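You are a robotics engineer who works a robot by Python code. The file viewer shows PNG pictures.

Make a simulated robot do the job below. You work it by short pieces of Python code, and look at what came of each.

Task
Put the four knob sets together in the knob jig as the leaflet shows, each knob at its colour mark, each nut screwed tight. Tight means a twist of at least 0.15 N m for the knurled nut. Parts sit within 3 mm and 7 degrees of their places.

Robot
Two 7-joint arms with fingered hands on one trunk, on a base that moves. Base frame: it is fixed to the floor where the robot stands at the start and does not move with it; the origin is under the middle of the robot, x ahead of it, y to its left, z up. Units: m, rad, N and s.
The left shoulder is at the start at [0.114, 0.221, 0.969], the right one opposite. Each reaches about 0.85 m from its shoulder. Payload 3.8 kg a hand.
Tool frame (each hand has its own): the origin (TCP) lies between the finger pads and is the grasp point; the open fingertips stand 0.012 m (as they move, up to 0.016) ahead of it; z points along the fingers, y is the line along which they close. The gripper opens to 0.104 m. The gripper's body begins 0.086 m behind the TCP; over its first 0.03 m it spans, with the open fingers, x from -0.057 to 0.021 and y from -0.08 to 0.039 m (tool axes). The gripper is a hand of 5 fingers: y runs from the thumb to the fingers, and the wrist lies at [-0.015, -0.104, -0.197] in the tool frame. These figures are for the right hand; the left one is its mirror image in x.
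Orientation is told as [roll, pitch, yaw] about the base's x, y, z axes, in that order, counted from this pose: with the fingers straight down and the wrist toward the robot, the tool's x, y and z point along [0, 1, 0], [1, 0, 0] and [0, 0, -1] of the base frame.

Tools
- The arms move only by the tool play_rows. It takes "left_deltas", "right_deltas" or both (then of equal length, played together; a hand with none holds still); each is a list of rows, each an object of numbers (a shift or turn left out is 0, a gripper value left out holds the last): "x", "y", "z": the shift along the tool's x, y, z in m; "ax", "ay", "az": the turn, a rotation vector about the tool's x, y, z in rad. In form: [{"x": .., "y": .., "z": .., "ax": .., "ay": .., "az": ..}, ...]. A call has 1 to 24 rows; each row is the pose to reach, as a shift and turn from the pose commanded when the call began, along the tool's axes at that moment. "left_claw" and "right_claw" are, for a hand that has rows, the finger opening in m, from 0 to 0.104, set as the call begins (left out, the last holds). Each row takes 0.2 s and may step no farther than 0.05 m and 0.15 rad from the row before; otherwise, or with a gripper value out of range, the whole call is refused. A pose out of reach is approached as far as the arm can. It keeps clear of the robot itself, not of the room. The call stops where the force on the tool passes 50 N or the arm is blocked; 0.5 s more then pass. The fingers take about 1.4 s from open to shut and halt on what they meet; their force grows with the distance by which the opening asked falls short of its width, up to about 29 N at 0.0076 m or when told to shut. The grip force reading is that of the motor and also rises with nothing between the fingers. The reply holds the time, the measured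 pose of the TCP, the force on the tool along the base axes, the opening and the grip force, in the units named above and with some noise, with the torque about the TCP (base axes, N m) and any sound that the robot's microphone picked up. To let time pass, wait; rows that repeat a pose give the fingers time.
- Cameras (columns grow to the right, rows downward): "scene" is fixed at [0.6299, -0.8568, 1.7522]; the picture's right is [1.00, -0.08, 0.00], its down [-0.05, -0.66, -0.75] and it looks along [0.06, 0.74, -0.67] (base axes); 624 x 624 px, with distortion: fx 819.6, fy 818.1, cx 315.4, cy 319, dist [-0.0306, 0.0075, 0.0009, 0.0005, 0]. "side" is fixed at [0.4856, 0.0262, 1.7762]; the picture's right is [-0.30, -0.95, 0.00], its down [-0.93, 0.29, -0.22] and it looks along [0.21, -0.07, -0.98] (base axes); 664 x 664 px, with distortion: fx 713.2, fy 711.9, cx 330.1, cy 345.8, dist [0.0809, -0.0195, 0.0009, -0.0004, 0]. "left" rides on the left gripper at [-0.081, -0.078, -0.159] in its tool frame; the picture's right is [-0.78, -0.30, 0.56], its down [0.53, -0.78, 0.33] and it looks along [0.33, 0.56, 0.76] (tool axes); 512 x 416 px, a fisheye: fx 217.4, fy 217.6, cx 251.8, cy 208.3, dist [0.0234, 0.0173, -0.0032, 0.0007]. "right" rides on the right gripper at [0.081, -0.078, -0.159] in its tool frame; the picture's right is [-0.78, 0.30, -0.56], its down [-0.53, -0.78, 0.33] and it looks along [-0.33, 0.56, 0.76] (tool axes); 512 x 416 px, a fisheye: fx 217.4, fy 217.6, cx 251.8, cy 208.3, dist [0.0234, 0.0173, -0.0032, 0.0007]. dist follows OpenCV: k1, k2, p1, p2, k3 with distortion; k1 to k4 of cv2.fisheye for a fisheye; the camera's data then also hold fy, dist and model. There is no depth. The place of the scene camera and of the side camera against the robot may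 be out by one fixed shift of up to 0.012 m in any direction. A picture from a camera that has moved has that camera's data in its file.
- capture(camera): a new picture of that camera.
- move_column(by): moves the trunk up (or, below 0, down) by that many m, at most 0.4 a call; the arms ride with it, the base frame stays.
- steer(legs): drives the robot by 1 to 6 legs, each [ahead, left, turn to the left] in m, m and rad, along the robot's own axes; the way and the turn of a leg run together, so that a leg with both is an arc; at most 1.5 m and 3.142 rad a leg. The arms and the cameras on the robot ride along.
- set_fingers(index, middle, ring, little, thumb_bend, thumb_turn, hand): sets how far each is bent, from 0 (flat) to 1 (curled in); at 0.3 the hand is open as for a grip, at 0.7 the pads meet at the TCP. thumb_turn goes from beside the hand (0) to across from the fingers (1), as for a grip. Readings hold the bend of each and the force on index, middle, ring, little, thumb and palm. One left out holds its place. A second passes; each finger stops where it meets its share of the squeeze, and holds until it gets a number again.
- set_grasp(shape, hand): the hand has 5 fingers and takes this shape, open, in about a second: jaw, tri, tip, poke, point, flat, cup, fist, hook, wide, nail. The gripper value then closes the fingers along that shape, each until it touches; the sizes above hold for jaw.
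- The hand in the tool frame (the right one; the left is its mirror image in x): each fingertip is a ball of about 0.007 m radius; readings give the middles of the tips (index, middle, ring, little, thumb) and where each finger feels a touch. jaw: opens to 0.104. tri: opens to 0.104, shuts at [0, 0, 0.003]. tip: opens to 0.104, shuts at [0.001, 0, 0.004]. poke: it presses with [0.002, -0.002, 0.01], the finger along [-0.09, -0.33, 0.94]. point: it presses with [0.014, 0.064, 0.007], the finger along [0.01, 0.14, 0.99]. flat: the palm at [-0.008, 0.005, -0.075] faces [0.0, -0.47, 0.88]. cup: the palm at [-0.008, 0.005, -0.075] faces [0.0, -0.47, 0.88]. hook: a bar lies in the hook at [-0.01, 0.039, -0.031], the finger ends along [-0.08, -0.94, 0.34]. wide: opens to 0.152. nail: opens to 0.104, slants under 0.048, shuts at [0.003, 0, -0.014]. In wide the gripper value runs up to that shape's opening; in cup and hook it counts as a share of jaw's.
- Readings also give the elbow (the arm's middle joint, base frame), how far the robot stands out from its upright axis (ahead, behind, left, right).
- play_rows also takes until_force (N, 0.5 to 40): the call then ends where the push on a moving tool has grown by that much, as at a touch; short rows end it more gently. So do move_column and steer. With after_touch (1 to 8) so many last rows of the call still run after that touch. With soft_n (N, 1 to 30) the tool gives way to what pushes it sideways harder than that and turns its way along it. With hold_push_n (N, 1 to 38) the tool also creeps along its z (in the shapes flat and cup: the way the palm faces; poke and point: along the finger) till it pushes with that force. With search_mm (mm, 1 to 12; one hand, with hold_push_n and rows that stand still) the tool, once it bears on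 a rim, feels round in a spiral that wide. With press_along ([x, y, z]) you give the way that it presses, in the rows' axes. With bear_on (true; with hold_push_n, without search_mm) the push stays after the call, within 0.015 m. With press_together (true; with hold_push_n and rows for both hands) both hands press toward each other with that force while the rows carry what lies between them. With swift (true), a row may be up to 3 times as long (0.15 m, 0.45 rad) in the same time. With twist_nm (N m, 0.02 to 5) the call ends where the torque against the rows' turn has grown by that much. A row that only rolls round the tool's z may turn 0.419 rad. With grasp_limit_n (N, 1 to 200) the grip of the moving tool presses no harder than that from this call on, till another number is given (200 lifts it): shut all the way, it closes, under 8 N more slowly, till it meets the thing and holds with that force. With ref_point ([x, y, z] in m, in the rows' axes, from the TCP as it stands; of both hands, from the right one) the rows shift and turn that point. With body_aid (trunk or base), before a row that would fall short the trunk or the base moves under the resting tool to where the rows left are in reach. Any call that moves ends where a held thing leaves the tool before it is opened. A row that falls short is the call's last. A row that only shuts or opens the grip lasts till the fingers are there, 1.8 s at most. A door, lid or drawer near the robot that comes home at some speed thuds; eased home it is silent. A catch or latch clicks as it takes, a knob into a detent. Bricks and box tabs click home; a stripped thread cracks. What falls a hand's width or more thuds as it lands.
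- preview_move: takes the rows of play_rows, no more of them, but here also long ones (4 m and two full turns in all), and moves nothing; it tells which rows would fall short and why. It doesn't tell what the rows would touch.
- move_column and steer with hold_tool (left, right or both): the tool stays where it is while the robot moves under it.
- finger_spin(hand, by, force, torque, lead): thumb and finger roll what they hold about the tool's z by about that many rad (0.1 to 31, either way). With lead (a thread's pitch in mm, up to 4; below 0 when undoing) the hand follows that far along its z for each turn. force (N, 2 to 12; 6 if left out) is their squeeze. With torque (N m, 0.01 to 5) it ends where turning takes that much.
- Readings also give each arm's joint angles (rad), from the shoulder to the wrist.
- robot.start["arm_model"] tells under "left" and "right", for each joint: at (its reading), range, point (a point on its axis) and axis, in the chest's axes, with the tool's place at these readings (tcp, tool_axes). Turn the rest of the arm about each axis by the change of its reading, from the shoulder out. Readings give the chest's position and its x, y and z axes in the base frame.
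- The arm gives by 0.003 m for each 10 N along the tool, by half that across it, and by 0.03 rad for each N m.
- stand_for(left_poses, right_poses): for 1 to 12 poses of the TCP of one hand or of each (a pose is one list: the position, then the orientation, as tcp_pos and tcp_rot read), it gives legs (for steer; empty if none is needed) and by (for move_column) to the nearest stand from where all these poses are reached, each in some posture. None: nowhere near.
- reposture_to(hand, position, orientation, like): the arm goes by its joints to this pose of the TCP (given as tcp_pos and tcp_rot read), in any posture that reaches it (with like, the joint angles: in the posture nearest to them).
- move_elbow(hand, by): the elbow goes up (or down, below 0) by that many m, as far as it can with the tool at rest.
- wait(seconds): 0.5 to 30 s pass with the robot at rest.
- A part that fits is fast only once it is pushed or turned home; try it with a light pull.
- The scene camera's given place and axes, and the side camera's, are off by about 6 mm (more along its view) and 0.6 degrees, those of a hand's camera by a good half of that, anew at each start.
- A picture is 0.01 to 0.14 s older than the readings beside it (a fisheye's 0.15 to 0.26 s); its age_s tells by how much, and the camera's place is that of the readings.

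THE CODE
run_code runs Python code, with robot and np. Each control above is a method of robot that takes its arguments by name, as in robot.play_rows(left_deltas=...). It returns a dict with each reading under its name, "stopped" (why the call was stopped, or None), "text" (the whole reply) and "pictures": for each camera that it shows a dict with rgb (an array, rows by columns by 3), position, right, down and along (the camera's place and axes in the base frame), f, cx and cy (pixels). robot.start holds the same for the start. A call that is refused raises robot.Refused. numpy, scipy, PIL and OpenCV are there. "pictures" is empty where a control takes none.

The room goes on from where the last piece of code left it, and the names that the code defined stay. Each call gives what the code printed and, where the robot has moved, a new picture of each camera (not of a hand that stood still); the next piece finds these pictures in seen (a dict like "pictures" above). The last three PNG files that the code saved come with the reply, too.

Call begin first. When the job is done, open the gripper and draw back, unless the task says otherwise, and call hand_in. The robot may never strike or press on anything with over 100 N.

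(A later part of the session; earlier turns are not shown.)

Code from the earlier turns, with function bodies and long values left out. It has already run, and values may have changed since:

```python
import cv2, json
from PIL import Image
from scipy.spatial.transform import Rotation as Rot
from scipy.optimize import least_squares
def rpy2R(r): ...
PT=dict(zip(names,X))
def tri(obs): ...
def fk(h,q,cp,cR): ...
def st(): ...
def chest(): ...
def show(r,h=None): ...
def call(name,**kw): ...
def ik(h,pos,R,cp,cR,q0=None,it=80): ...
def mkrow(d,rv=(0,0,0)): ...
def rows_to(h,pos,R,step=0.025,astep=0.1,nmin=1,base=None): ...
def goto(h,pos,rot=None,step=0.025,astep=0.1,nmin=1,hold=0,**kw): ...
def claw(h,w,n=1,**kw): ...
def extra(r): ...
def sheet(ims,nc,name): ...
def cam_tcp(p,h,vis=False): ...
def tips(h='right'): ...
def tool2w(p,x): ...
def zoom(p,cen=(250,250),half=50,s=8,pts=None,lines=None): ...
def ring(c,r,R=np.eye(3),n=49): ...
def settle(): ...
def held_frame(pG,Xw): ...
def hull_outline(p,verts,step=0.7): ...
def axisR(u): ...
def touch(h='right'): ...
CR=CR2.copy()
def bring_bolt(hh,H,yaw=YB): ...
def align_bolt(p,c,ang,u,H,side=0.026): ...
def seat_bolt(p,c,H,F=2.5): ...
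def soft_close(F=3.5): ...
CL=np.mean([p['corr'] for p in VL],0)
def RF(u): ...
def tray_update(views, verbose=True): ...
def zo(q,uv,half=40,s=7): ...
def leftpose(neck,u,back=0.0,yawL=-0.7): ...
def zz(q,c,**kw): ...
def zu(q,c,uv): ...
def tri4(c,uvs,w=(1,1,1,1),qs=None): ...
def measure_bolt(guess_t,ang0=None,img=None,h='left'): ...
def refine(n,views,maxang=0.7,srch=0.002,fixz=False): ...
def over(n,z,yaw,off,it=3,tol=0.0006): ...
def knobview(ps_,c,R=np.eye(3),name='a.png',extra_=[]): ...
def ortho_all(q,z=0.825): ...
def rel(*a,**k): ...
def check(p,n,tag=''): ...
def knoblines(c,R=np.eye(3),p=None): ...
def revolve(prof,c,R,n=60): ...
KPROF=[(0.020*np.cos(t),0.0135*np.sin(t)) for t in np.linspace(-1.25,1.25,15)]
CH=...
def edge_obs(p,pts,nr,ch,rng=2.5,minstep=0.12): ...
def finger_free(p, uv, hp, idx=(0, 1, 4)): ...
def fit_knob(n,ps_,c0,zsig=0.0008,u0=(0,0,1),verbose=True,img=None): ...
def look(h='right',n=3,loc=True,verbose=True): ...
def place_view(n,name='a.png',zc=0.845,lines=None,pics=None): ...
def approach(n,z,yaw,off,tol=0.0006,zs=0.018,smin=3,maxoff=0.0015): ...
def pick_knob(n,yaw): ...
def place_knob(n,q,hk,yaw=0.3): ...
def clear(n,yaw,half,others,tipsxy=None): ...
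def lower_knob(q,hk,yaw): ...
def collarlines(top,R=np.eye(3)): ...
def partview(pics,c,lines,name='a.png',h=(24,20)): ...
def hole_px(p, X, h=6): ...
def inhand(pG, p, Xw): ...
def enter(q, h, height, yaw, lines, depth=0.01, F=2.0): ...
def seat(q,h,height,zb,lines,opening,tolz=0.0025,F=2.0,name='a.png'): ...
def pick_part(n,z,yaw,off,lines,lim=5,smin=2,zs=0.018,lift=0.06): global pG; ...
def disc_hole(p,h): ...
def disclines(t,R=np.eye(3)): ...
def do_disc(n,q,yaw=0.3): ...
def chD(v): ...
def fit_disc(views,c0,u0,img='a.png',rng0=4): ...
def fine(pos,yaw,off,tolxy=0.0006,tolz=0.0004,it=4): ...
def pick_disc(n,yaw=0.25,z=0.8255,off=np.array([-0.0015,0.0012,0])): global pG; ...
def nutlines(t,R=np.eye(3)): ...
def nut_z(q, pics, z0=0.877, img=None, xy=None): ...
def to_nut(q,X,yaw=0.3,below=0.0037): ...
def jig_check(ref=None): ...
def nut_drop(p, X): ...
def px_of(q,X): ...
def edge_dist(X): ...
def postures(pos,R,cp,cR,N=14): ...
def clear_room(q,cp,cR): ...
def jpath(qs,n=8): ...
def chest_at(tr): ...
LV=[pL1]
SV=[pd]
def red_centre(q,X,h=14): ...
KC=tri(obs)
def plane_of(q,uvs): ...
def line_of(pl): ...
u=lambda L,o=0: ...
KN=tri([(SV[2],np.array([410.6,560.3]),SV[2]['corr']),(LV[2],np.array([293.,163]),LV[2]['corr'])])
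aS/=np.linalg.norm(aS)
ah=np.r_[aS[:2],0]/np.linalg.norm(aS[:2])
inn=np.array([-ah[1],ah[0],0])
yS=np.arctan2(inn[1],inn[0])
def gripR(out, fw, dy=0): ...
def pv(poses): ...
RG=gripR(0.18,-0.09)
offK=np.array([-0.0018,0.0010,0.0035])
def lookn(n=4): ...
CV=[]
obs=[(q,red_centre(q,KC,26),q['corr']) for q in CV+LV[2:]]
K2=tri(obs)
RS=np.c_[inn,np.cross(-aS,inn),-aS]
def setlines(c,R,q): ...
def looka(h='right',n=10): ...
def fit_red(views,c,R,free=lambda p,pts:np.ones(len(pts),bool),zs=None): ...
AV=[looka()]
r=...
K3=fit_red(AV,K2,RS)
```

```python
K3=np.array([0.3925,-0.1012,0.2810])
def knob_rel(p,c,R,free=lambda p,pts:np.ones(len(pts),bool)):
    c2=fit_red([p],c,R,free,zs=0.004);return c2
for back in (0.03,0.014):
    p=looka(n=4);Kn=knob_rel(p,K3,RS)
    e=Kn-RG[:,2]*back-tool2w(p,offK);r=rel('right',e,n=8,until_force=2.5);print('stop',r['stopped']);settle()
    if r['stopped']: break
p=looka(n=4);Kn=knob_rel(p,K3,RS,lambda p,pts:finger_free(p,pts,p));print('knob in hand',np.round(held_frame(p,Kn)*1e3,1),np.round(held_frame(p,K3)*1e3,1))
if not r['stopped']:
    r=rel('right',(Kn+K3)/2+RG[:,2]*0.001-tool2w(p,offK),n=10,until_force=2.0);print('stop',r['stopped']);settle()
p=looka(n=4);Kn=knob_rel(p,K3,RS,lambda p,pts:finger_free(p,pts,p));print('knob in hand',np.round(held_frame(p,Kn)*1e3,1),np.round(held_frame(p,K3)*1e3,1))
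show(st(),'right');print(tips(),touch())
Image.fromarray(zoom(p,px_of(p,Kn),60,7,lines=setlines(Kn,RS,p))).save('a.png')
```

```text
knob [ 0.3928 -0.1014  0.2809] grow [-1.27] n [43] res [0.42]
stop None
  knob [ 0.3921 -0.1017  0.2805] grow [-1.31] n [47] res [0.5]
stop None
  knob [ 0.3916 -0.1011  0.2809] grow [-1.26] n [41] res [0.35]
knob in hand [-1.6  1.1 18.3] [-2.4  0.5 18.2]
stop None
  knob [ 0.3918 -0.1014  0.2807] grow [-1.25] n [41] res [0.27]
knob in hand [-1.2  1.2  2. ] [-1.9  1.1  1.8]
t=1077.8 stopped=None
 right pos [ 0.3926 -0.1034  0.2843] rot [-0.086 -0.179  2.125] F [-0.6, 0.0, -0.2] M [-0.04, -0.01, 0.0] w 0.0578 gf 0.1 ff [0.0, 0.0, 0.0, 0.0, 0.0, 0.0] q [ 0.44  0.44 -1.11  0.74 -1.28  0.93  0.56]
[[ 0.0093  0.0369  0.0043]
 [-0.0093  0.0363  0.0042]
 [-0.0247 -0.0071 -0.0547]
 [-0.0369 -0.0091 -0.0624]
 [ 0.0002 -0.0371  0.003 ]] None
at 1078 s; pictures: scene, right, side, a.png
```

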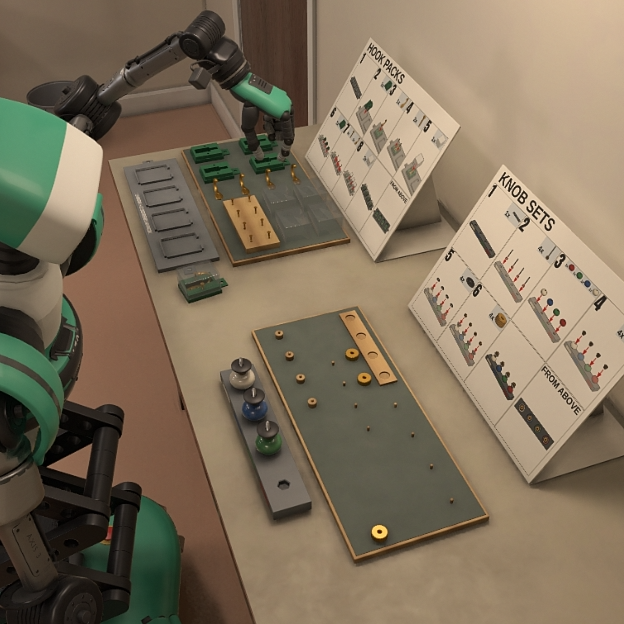

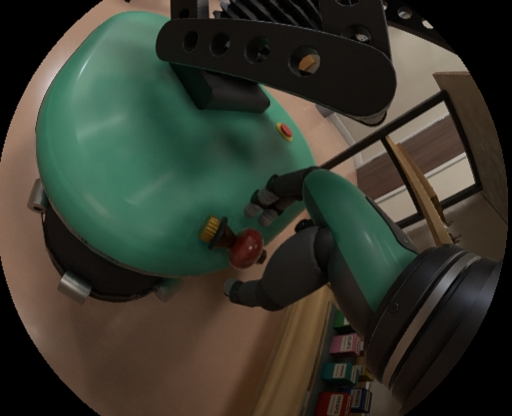

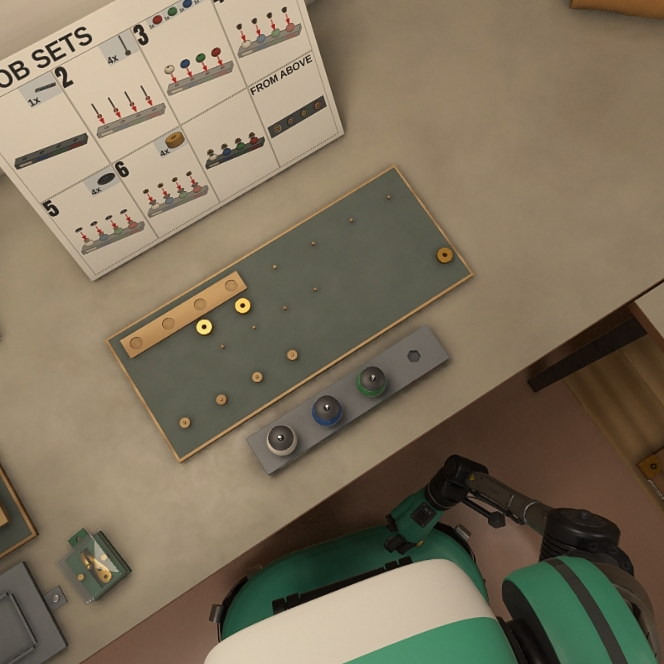

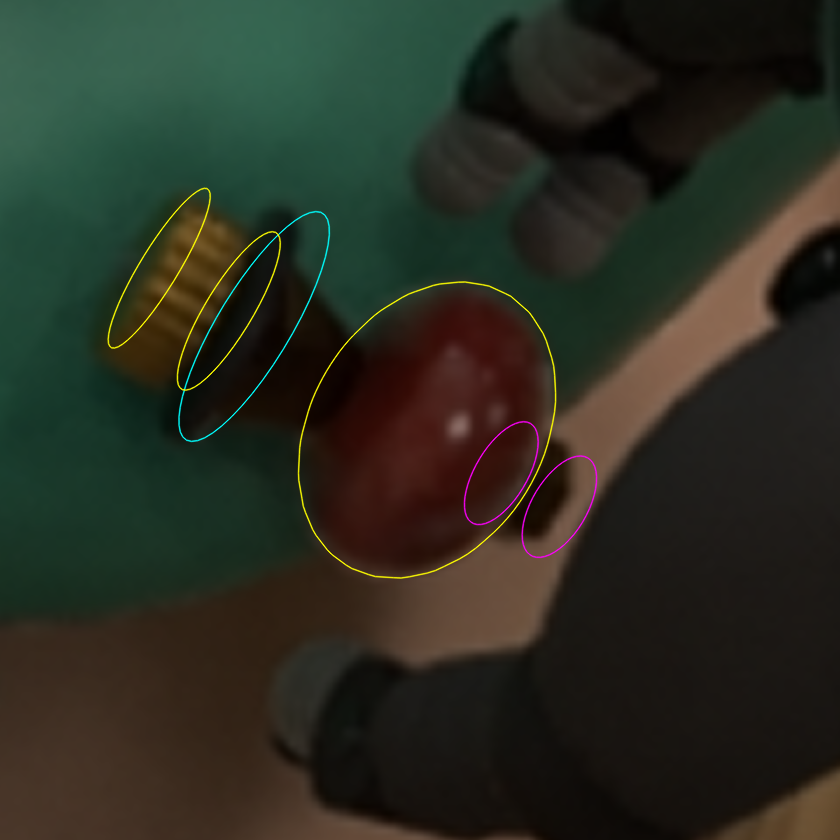

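```python
r=claw('right',0.0,n=5,grasp_limit_n=7);print(r['stopped'],r['right_width'],r['right_finger forces'],r['right_force'],touch(),tips()[[0,1,4]].tolist())
p=looka(n=4);Kn=knob_rel(p,K3,RS,lambda p,pts:finger_free(p,pts,p));print('knob in hand',np.round(held_frame(p,Kn)*1e3,1))
Image.fromarray(zoom(p,px_of(p,Kn),60,7,lines=setlines(Kn,RS,p))).save('a.png')
```

```text
None 0.0298 [3.0, 1.6, 0.1, 0.0, 4.4, 0.0] [0.2, 0.2, -0.4] right_touch: [[0.0058, 0.0159, 0.005], [-0.0046, 0.0165, 0.0049], -, -, [0.0004, -0.019, 0.0034]] [[0.0089, 0.0205, 0.0041], [-0.0094, 0.0207, 0.0037], [-0.0004, -0.0246, 0.0026]]
  knob [ 0.392  -0.1015  0.2806] grow [-0.86] n [13] res [0.37]
knob in hand [-1.4  1.   2.2]
at 1080 s; pictures: scene, right, side, a.png
```

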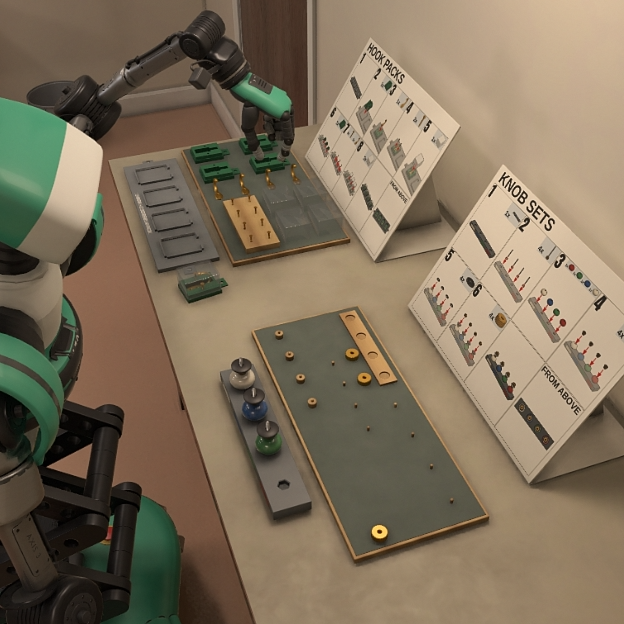

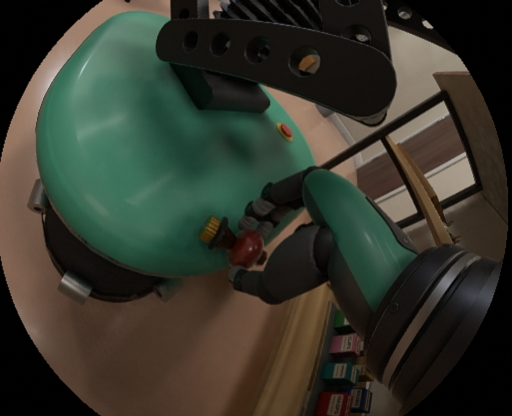

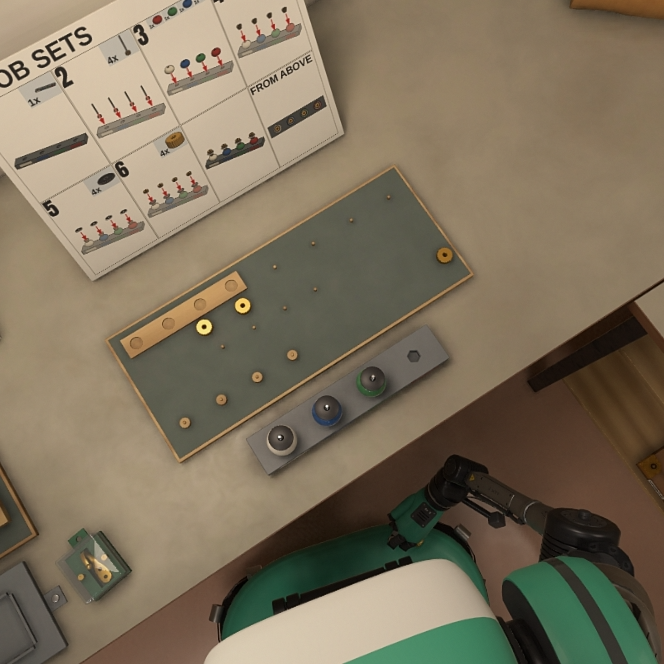

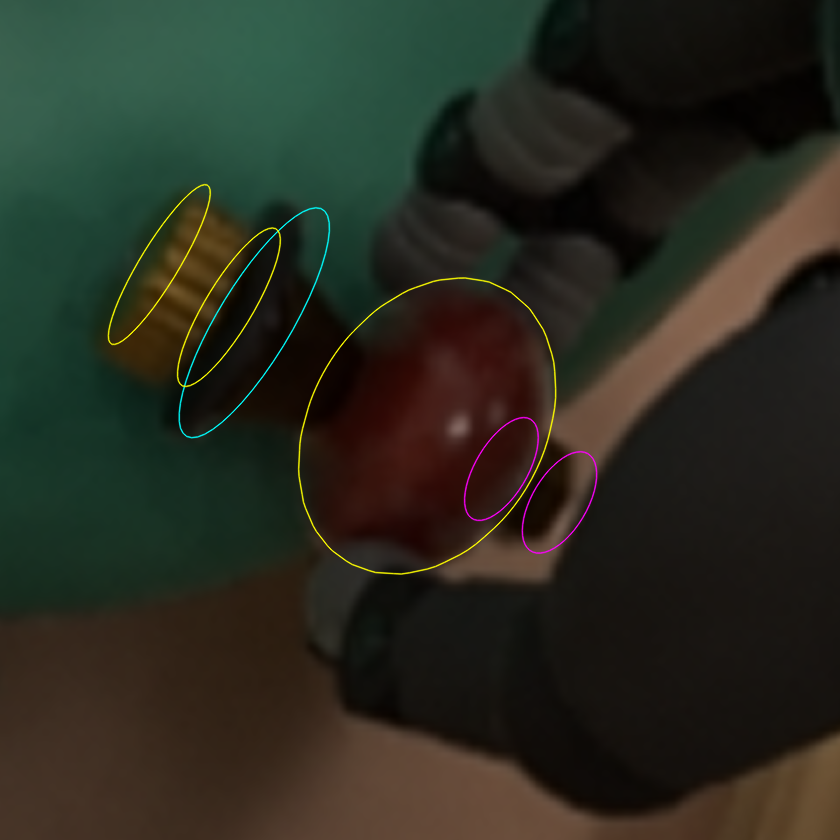

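```python
import re
def touchv(r,h='right'):
    l=[l for l in r['text'].split('\n') if l.startswith(h+'_touch')]
    if not l: return None
    return np.array([eval(x) if x!='-' else [np.nan]*3 for x in re.findall(r'\[[^\[\]]*\]|-(?=[,\]])',l[0].split(':',1)[1].strip()[1:])])
def avg_touch(h='right',n=6):
    T=[];F=[]
    for i in range(n):
        r=settle();T.append(touchv(r,h));F.append(tips(h))
    T=np.mean(T,0)[[0,1,4]];F=np.mean(F,0)[[0,1,4]];return np.round(T*1e3,2),np.round((T-F)*1e3,2)
print(*avg_touch(),sep='\n');print(st()['right_finger forces'])
```

```text
[[  6.18  16.     4.88]
 [ -4.98  16.72   5.08]
 [ -0.05 -18.77   2.97]]
[[-2.72 -4.5   0.78]
 [ 4.42 -3.98  1.38]
 [ 0.35  5.83  0.37]]
[3.0, 1.5, 0.0, 0.0, 4.4, 0.0]
at 1083 s; pictures: scene, side
```

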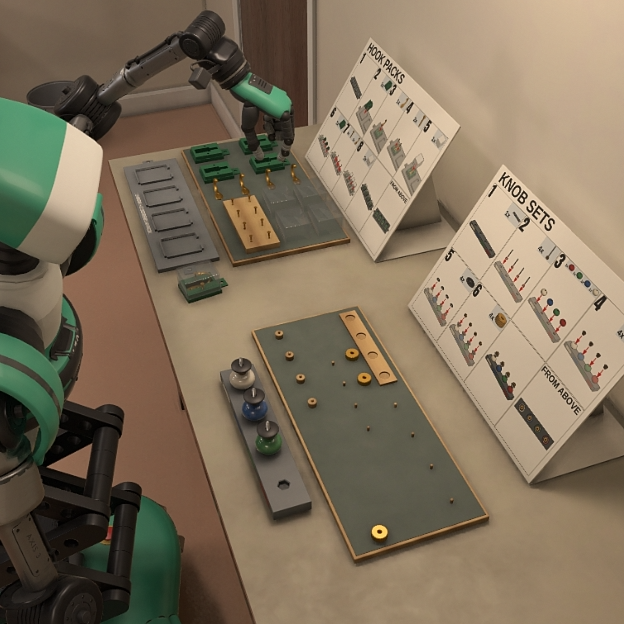

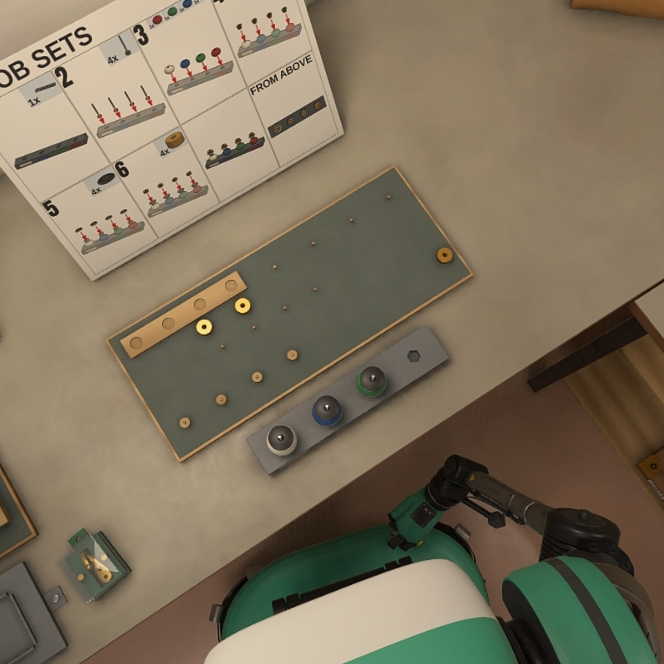

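```python
r=claw('right',0.052,n=4);settle()
r=rel('right',RG[:,2]*0.005+RG[:,0]*0.0005,n=8,until_force=2.0);print('stop',r['stopped']);settle()
p=looka(n=4);Kn=knob_rel(p,K3,RS,lambda p,pts:finger_free(p,pts,p));print('knob in hand',np.round(held_frame(p,Kn)*1e3,1))
r=claw('right',0.0,n=5,grasp_limit_n=7);r=claw('right',0.0,n=4,grasp_limit_n=12);print(r['stopped'],r['right_width'],r['right_finger forces'],r['right_force'])
print(*avg_touch(n=4),sep='\n')
p=looka(n=4);pH0=p
Image.fromarray(zoom(p,px_of(p,Kn),60,7,lines=setlines(Kn,RS,p))).save('a.png')
```

```text
stop None
  knob [ 0.3929 -0.102   0.2803] grow [-1.27] n [39] res [0.46]
knob in hand [-1.5  0.8  0.6]
None 0.0277 [6.3, 5.5, 0.0, 0.0, 11.7, 0.0] [-0.1, 0.0, 0.5]
[[  6.4   15.85   5.22]
 [ -6.28  16.08   3.8 ]
 [  0.42 -19.     1.85]]
[[-1.5  -4.15  0.92]
 [ 1.33 -4.03  0.5 ]
 [ 0.62  5.1  -1.15]]
at 1093 s; pictures: scene, side, a.png
```

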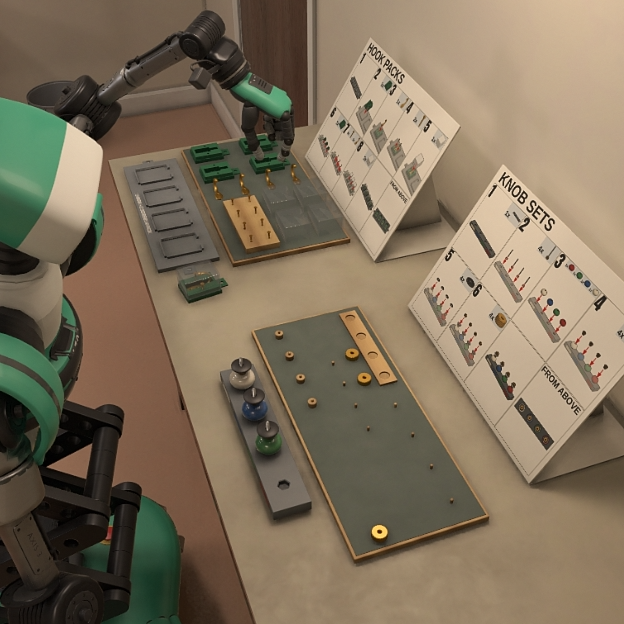

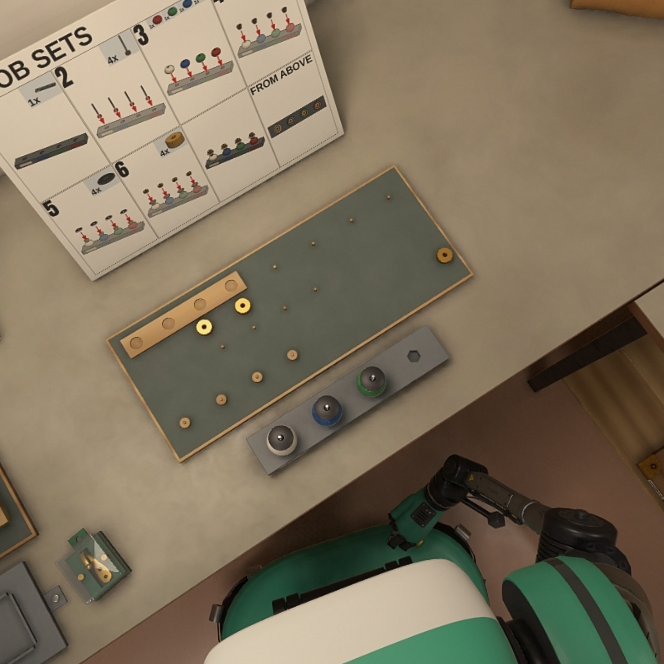

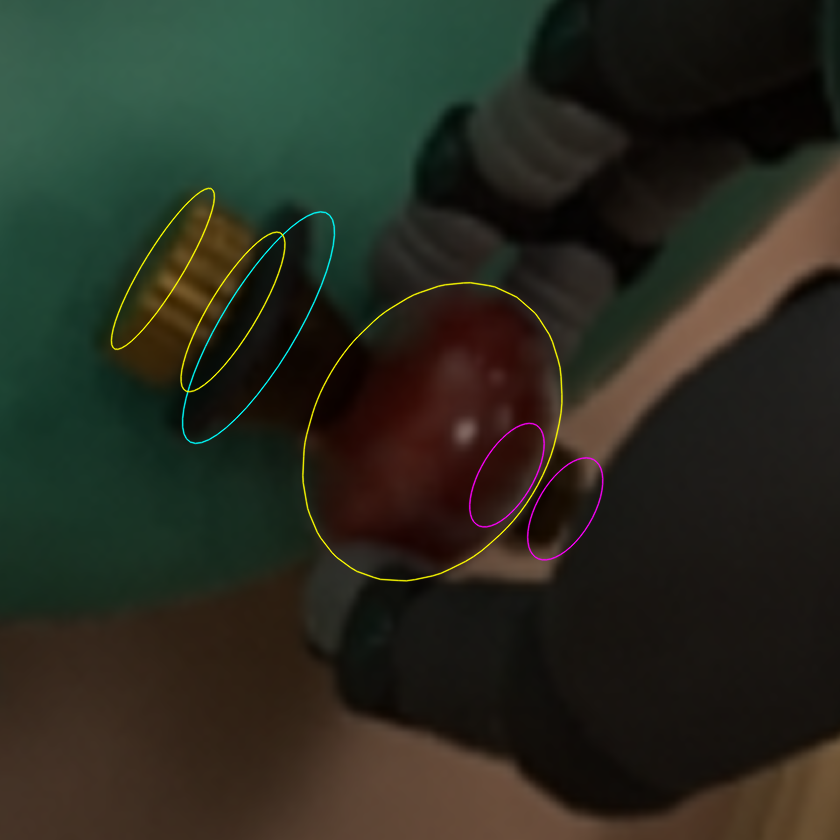

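```python
r=rel('right',-RG[:,2]*0.010,n=5);print(r['stopped']);r=call('wait',seconds=3);print(r['right_width'],r['right_finger forces'],r['right_mean force'])
print(*avg_touch(n=3),sep='\n');pH1=looka(n=4)
r=rel('right',-RG[:,2]*0.02,n=5);r=call('wait',seconds=4);print(r['right_width'],r['right_finger forces'],r['right_mean force'])
print(*avg_touch(n=3),sep='\n');pH2=looka(n=4)
hK=held_frame(pH0,Kn);RSh=pH0['vt'][1].T@RS
sheet([zoom(q,(238,243),45,7,lines=setlines(tool2w(q,hK),q['vt'][1]@RSh,q)) for q in (pH0,pH1,pH2)],3,'a.png')
```

```text
None
0.0277 [5.8, 5.0, 0.0, 0.0, 12.1, 0.0] [0.07, 0.05, -1.34]
[[  6.07  15.57   4.  ]
 [ -6.93  15.67   3.97]
 [ -0.63 -18.83   2.07]]
[[-3.43 -3.93 -0.5 ]
 [ 2.97 -3.63 -0.03]
 [ 0.4   5.87 -1.03]]
0.0271 [7.5, 5.8, 0.0, 0.0, 12.1, 0.0] [0.17, -0.01, -1.25]
[[  6.03  15.93   3.83]
 [ -4.87  16.33   5.33]
 [  0.13 -18.83   3.07]]
[[-3.57 -4.37 -0.07]
 [ 2.53 -3.57  1.33]
 [ 0.23  6.37 -0.03]]
at 1106 s; pictures: scene, right, side, a.png
```

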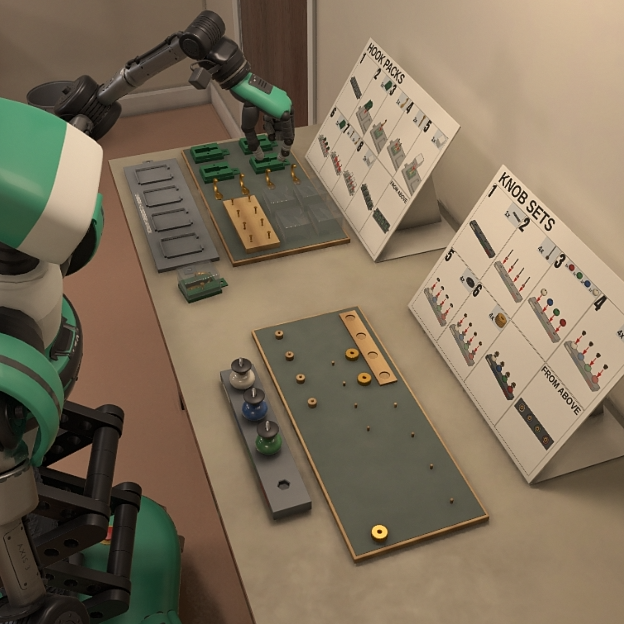

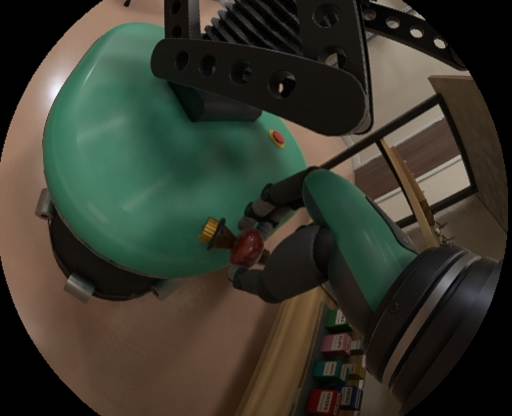

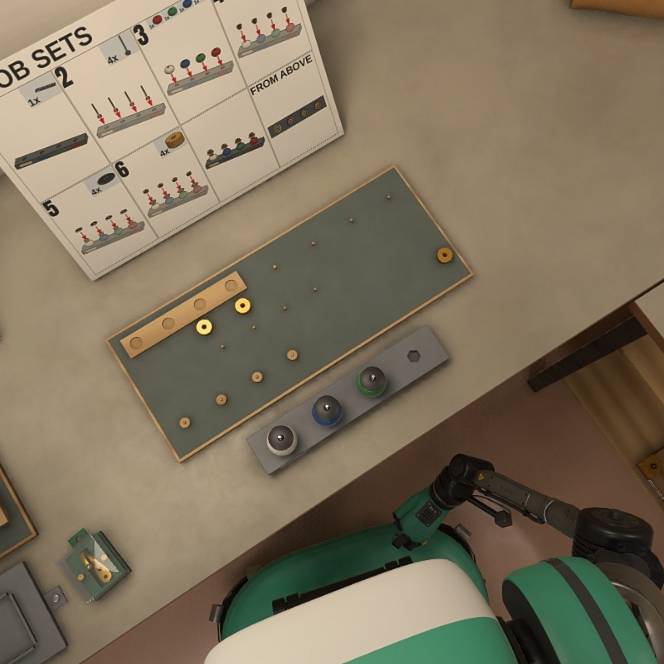

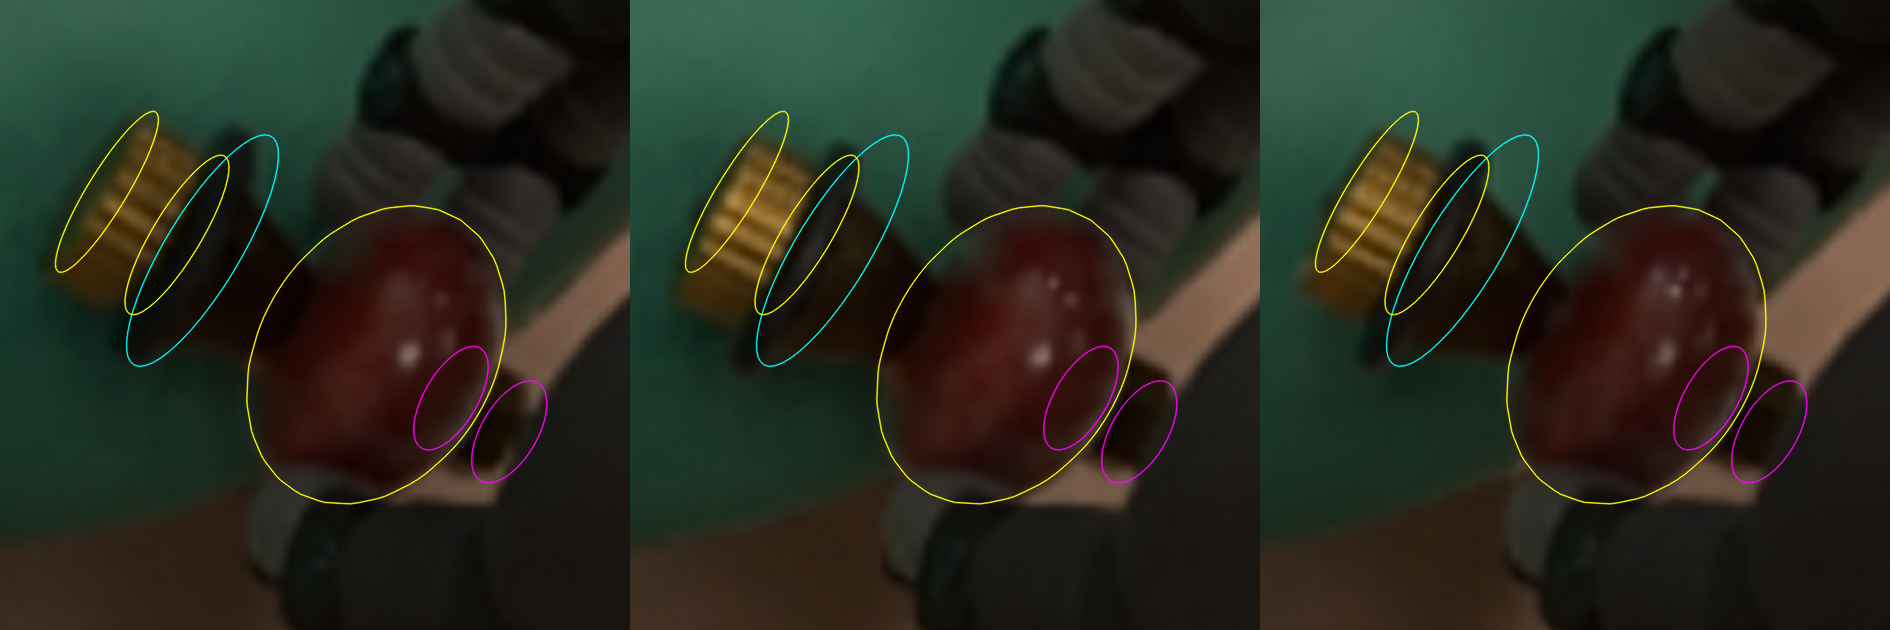

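```python
def held_ok():
    r=st();f=r['right_finger forces'];return f[4]>7 and f[0]>1.5 and f[1]>1.5 and r['right_width']>0.022
r=goto('right',(0.398,-0.135,0.37),RG,step=0.008)
if held_ok(): r=goto('right',(0.385,-0.19,0.46),gripR(0.0,-0.09),step=0.008,astep=0.03)
show(r,'right');pH3=looka(n=3)
for by in (0.1,0.1,0.1):
    if not held_ok() or r['stopped']: print('HALT');break
    r=call('move_column',by=by,hold_tool='left');print(r['stopped'],r['right_tcp_pos'],r['right_width'],r['right_finger forces'],r['trunk travel left (down, up)'])
settle();pH4=looka(n=3)
sheet([zoom(q,(238,243),45,7,lines=setlines(tool2w(q,hK),q['vt'][1]@RSh,q)) for q in (pH2,pH3,pH4)],3,'a.png')
```

```text
t=1111.8 stopped=None
 right pos [ 0.3865 -0.1897  0.4622] rot [-0.096  0.002  2.106] F [-0.3, 0.0, -0.6] M [-0.02, -0.03, 0.01] w 0.0278 gf 11.7 ff [7.3, 6.3, 0.1, 0.0, 11.8, 0.1] q [ 0.34  1.24 -1.13  1.87 -1.51  0.7   1.17]
None [0.386, -0.1876, 0.5608] 0.028 [6.3, 5.3, 0.0, 0.0, 11.4, 0.1] [-0.22, 0.236]
None [0.3869, -0.1893, 0.6609] 0.028 [6.3, 5.3, 0.0, 0.0, 11.5, 0.1] [-0.32, 0.136]
None [0.3852, -0.1894, 0.7612] 0.0277 [7.3, 6.3, 0.0, 0.1, 11.5, 0.1] [-0.42, 0.036]
at 1119 s; pictures: scene, right, side, a.png
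```

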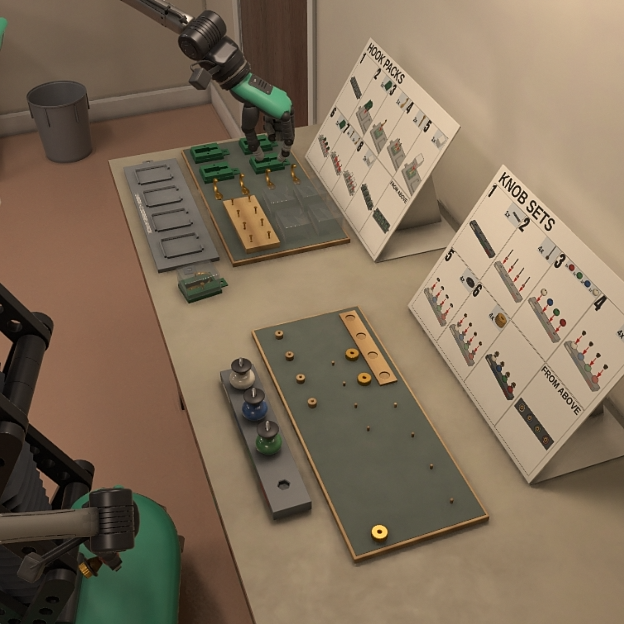

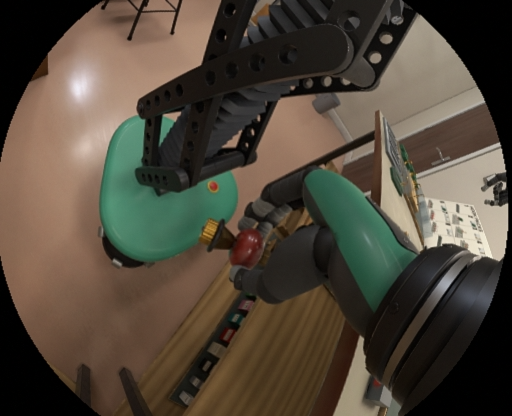

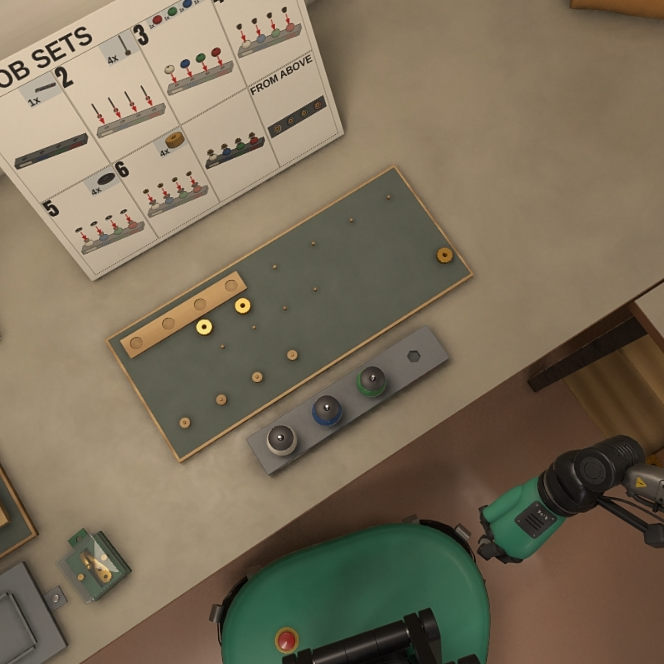

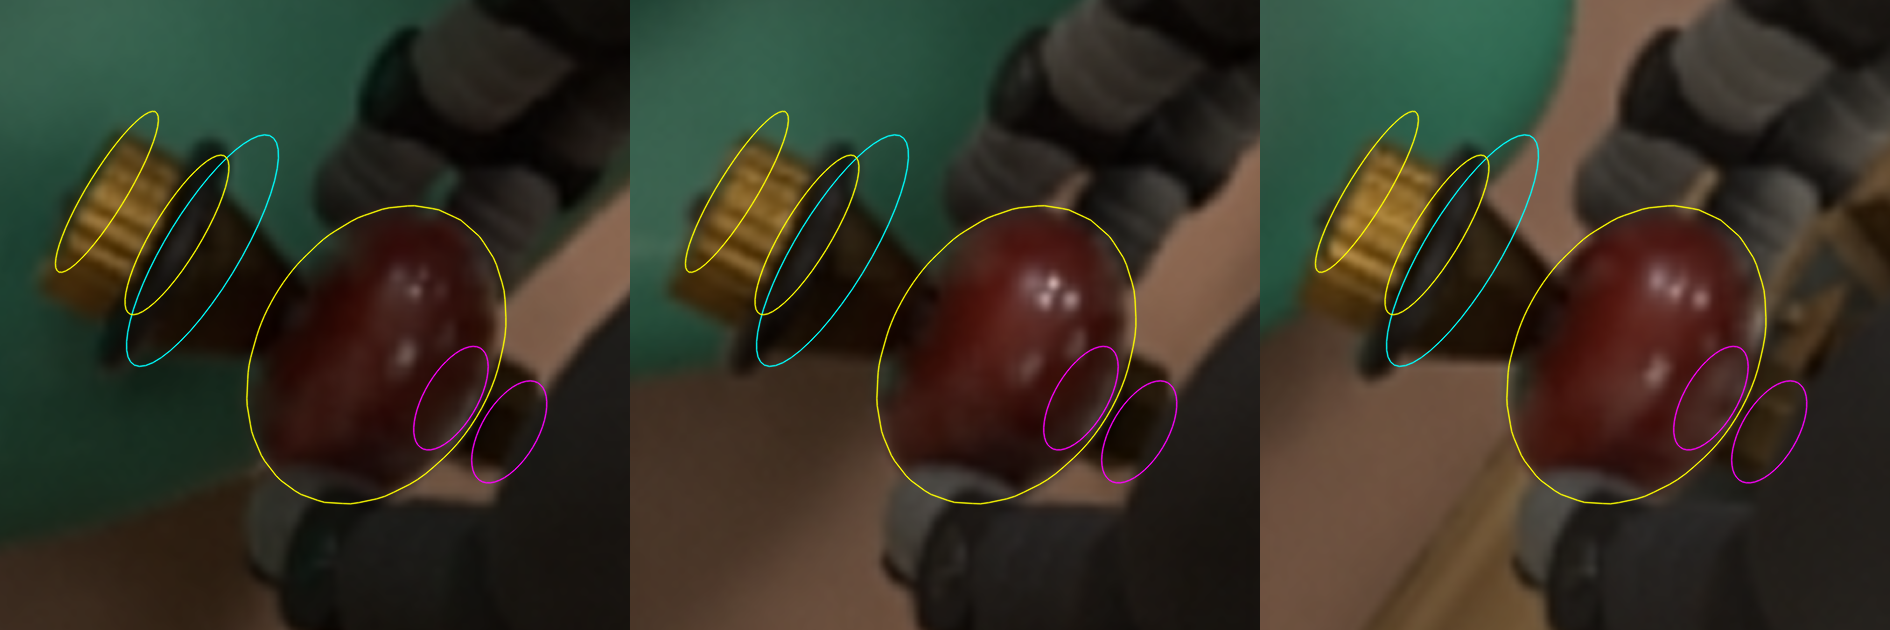

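```python
cp,cR=chest();qc=np.array(st()['right_joint angles'])
def shakeR(az):
    z=np.array([np.cos(az),np.sin(az),0]);x=np.array([0,0,1.]);return np.c_[x,np.cross(z,x),z]
PHO=np.array([0.76,-0.05,0.93])
for tr in (0.42,0.3,0.23):
    a,b=chest_at(tr)
    for az in (1.2,1.57,1.9):
        q,err,m,j,el=ik('right',PHO,shakeR(az),a,b,q0=np.array([1.0,1.2,-1.3,1.9,-1.5,1.0,-0.5]));p_,R_,P,d=clear_room(q,a,b)
        print(tr,az,np.round(q,2),round(err,4),round(m,2),j,np.round(el,3),'wrist',np.round(P[7],3))
    for yw in (-0.3,-0.7):
        for pos in (PHO+[0,0,0.04],np.r_[PT['H4'][:2],0.875]):
            q,err,m,j,el=ik('left',pos,rpy2R([0,0,yw]),a,b);print('   left',yw,np.round(pos,2),np.round(q,2),round(err,4),round(m,2),j,np.round(el,3))
qa=ik('right',np.array([0.46,-0.2,1.0]),gripR(0,-0.09),cp,cR,q0=qc)[0]
qb=ik('right',PHO+[-0.03,-0.03,0.08],shakeR(1.57),cp,cR,q0=np.array([1.0,1.2,-1.3,1.9,-1.5,1.0,-0.5]))[0]
for q in jpath([qa,qb],8):
    p_,R_,P,d=clear_room(q,cp,cR);print(np.round(q,2),np.round(p_,3),'x',np.round(R_[:,0],2),'clear %.3f'%d.min(),d.argmin(),'zmin %.2f'%P[:,2].min())
```

```text
0.42 1.2 [ 0.75  0.48 -1.58  0.83 -2.   -0.77 -1.52] 0.0 0.8 3 [ 0.377 -0.282  1.15 ] wrist [ 0.592 -0.196  0.915]
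0.42 1.57 [ 0.83  0.13 -1.98  0.03 -2.27 -1.19 -0.82] 0.0171 0.0 3 [ 0.4   -0.184  1.144] wrist [ 0.645 -0.242  0.93 ]
0.42 1.9 [ 0.86  0.13 -0.29  0.03 -1.06  1.4  -3.  ] 0.1777 0.0 6 [ 0.431 -0.202  1.182] wrist [ 0.665 -0.25   0.955]
   left -0.3 [ 0.76 -0.05  0.97] [ 1.17  0.02 -1.5   0.97  0.71 -0.92  0.88] 0.0 0.42 1 [0.462 0.245 1.237]
   left -0.3 [ 0.64 -0.14  0.88] [ 0.87 -0.17 -1.51  0.98  0.28 -0.99  1.16] 0.0 0.23 1 [0.408 0.191 1.168]
   left -0.7 [ 0.76 -0.05  0.97] [ 1.18  0.06 -1.49  0.92  1.06 -0.75  0.26] 0.0 0.46 1 [0.464 0.257 1.24 ]
   left -0.7 [ 0.64 -0.14  0.88] [ 0.9  -0.08 -1.51  1.01  0.53 -0.77  0.66] 0.0 0.32 1 [0.418 0.216 1.171]
0.3 1.2 [ 0.62  0.8  -1.11  1.51 -1.92 -0.37 -1.86] 0.0 0.94 4 [ 0.34  -0.363  1.046] wrist [ 0.592 -0.196  0.915]
0.3 1.57 [ 1.21  0.74 -1.9   1.18 -2.25 -0.77 -1.12] 0.0 0.61 4 [ 0.422 -0.349  1.123] wrist [ 0.656 -0.247  0.915]
0.3 1.9 [ 0.79  0.14  0.09  0.56 -1.49  1.43 -3.  ] 0.0854 0.0 6 [ 0.424 -0.216  1.031] wrist [ 0.727 -0.271  0.913]
   left -0.3 [ 0.76 -0.05  0.97] [ 1.49  0.14 -1.55  1.28  0.91 -1.12  0.98] 0.0 0.54 1 [0.502 0.281 1.186]
   left -0.3 [ 0.64 -0.14  0.88] [ 1.21 -0.05 -1.59  1.39  0.54 -1.26  1.27] 0.0 0.36 1 [0.476 0.226 1.108]
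   left -0.7 [ 0.76 -0.05  0.97] [ 1.47  0.2  -1.51  1.24  1.15 -0.94  0.43] 0.0 0.6 1 [0.5   0.297 1.182]
   left -0.7 [ 0.64 -0.14  0.88] [ 1.21  0.05 -1.56  1.42  0.69 -1.02  0.83] 0.0 0.45 1 [0.478 0.255 1.108]
0.23 1.2 [ 0.32  0.69 -0.51  1.8  -2.    0.04 -2.02] 0.0 0.71 3 [ 0.299 -0.348  0.927] wrist [ 0.592 -0.196  0.915]
0.23 1.57 [ 1.41  0.94 -1.86  1.51 -2.25 -0.6  -1.14] 0.0 0.62 4 [ 0.415 -0.392  1.087] wrist [ 0.656 -0.247  0.915]
0.23 1.9 [ 0.65  0.21  0.    1.12 -1.41  1.35 -3.  ] 0.0123 0.0 6 [ 0.398 -0.234  0.919] wrist [ 0.725 -0.27   0.915]
   left -0.3 [ 0.76 -0.05  0.97] [ 1.74  0.18 -1.57  1.4   1.06 -1.21  1.01] 0.0 0.58 1 [0.523 0.293 1.162]
   left -0.3 [ 0.64 -0.14  0.88] [ 1.54 -0.02 -1.64  1.55  0.77 -1.34  1.39] 0.0 0.38 1 [0.518 0.233 1.101]
   left -0.7 [ 0.76 -0.05  0.97] [ 1.69  0.24 -1.51  1.37  1.25 -1.04  0.49] 0.0 0.65 1 [0.521 0.311 1.15 ]
   left -0.7 [ 0.64 -0.14  0.88] [ 1.48  0.08 -1.58  1.59  0.84 -1.12  0.93] 0.0 0.49 1 [0.517 0.264 1.088]
[ 0.6   1.31 -1.06  1.92 -1.35  0.96  1.11] [ 0.544 -0.2    0.959] x [-0.7  -0.58 -0.41] clear 0.052 1 zmin 0.94
[ 0.67  1.22 -1.18  1.8  -1.48  0.69  0.8 ] [ 0.621 -0.206  0.935] x [-0.41 -0.7  -0.58] clear 0.001 1 zmin 0.90
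[ 0.74  1.14 -1.3   1.67 -1.61  0.42  0.48] [ 0.686 -0.209  0.929] x [-0.04 -0.83 -0.55] clear -0.021 1 zmin 0.88
[ 0.8   1.05 -1.43  1.54 -1.75  0.16  0.17] [ 0.735 -0.202  0.939] x [ 0.32 -0.9  -0.31] clear 0.019 3 zmin 0.87
[ 0.87  0.96 -1.55  1.41 -1.88 -0.11 -0.15] [ 0.763 -0.181  0.959] x [ 0.56 -0.82  0.1 ] clear 0.001 1 zmin 0.88
[ 0.94  0.88 -1.67  1.28 -2.01 -0.37 -0.46] [ 0.771 -0.149  0.981] x [ 0.6  -0.6   0.54] clear 0.013 3 zmin 0.91
[ 1.    0.79 -1.79  1.15 -2.15 -0.64 -0.78] [ 0.758 -0.113  1.   ] x [ 0.39 -0.28  0.88] clear 0.031 3 zmin 0.93
[ 1.07  0.7  -1.92  1.02 -2.28 -0.9  -1.09] [ 0.73 -0.08  1.01] x [-0. -0.  1.] clear 0.060 3 zmin 0.96
at 1119 s; pictures: none, as the robot has not moved
```

```python
r=goto('right',(0.39,-0.195,0.93),gripR(0,-0.09),step=0.012)
r=goto('right',(0.48,-0.2,1.03),gripR(0,-0.09),step=0.012);show(r,'right');print(held_ok())
cp,cR=chest();qc=np.array(st()['right_joint angles'])
qb=ik('right',np.array([0.73,-0.08,1.05]),shakeR(1.35),cp,cR,q0=np.array([1.0,1.2,-1.3,1.9,-1.5,1.0,-0.5]))[0];print(np.round(qb,2))
PATH=[];q=qc.copy();N=48
for i,qq in enumerate(jpath([qc,qb],N)):
    p_,R_,_,_=fk('right',qq,cp,cR);p_[2]=max(p_[2],1.03);PATH.append((p_,R_))
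    q,err,m,j,el=ik('right',p_,R_,cp,cR,q0=q,it=25)
    if i%6==5: print(np.round(p_,3),np.round(q,2),round(err,4),'clear %.3f'%clear_room(q,cp,cR)[3].min())
print(pv(PATH[1::2]))
```

```text
t=1125.2 stopped=None
 right pos [ 0.4815 -0.1985  1.0326] rot [-0.09  -0.005  2.109] F [0.0, -0.2, -1.7] M [0.0, -0.04, -0.02] w 0.0268 gf 11.9 ff [7.3, 7.0, 0.1, 0.0, 11.9, 0.0] q [ 0.48  1.34 -0.74  2.03 -1.21  1.35  1.5 ]
True
[ 0.92  0.91 -1.59  1.42 -2.08 -0.59 -1.45]
[ 0.552 -0.186  1.03 ] [ 0.61  1.32 -0.87  1.99 -1.28  1.13  1.16] 0.0 clear 0.118
[ 0.62 -0.18  1.03] [ 0.64  1.28 -0.93  1.94 -1.4   0.92  0.82] 0.0 clear 0.098
[ 0.677 -0.175  1.03 ] [ 0.64  1.22 -0.97  1.88 -1.55  0.7   0.46] 0.0 clear 0.081
[ 0.719 -0.166  1.03 ] [ 0.62  1.14 -1.01  1.79 -1.7   0.47  0.08] 0.0 clear 0.062
[ 0.744 -0.151  1.03 ] [ 0.61  1.06 -1.06  1.69 -1.8   0.23 -0.36] 0.0 clear 0.071
[ 0.752 -0.13   1.032] [ 0.86  1.02 -1.44  1.57 -1.78 -0.12 -0.77] 0.0 clear 0.065
[ 0.746 -0.105  1.044] [ 0.88  0.96 -1.5   1.5  -1.95 -0.35 -1.09] 0.0 clear 0.076
[ 0.73 -0.08  1.05] [ 0.92  0.91 -1.59  1.42 -2.07 -0.59 -1.46] 0.0 clear 0.100
right hand would fall short: row 21, 22, 23, 24 (row 21: the arm is stretched; short by 0.005 m and 2.932 rad; another posture of the arm reaches the last pose; with body_aid the robot looks for a place from which the rows are in reach)
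at 1125 s; pictures: scene, right, side
```

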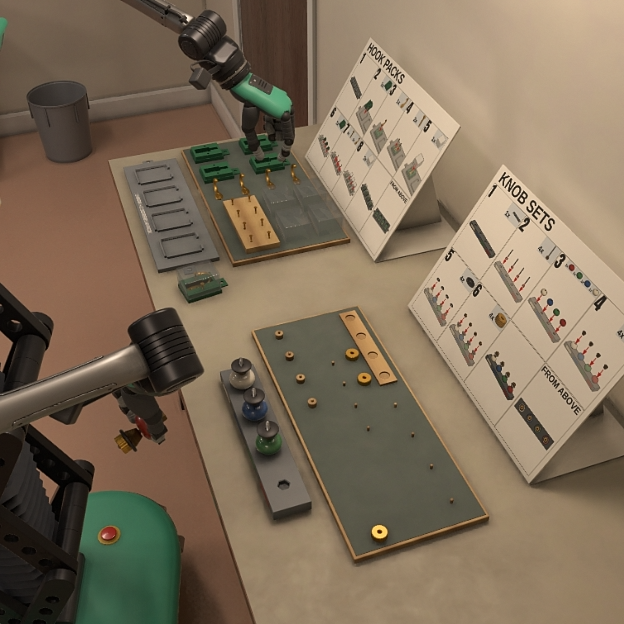

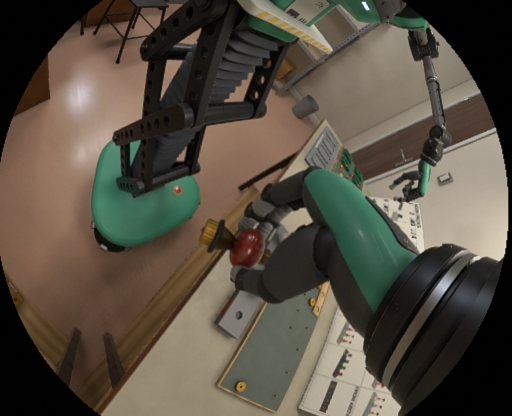

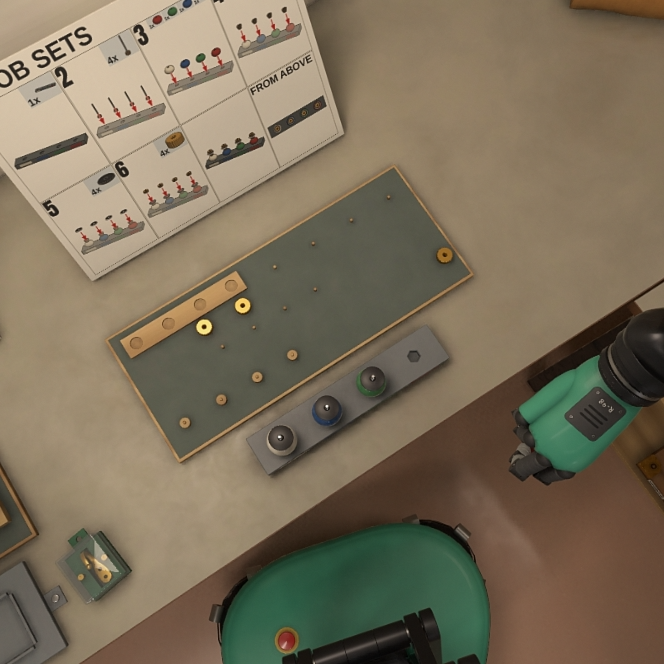

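```python
def follow(h,poses,**kw):
    rows=[]
    for pos,R in poses:
        d,rv,n=rows_to(h,pos,R);rows.append(mkrow(d,rv))
    return call('play_rows',**{h+'_deltas':rows},**kw)
for k in range(4):
    seg=PATH[12*k:12*k+12];t=pv(seg)
    if 'every row' not in t: print(k,t);break
    r=follow('right',seg);print(k,r['stopped'],r['right_tcp_pos'],np.round(r['right_joint angles'],2),r['right_width'],r['right_finger forces'])
    if r['stopped'] or not held_ok(): break
settle();pH5=look()
sheet([zoom(q,(238,243),45,7,lines=setlines(tool2w(q,hK),q['vt'][1]@RSh,q)) for q in (pH4,pH5)],2,'a.png')
```

```text
0 None [0.621, -0.1804, 1.0302] [ 0.46  1.22 -0.7   1.95 -1.47  1.    0.83] 0.0269 [8.3, 6.3, 0.0, 0.0, 11.5, 0.0]
1 None [0.7191, -0.1639, 1.0313] [ 0.42  1.06 -0.74  1.8  -1.78  0.59  0.05] 0.0278 [8.5, 7.3, 0.0, 0.0, 11.9, 0.0]
2 None [0.7511, -0.1303, 1.0331] [ 0.44  0.92 -0.87  1.59 -1.47  0.11 -1.33] 0.0274 [7.6, 7.8, 0.1, 0.0, 11.5, 0.0]
3 right hand would fall short: row 12 (row 12: joint 7 at its end (1 is at the shoulder); short by 0.006 m and 0.105 rad; another posture of the arm reaches the last pose; with body_aid the robot looks for a place from which the rows are in reach)
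loc (3, 50) e [-4.18  0.64 -1.9  -2.46  4.36 -1.06] med px 0.08 bad []
at 1135 s; pictures: scene, right, side, a.png
```

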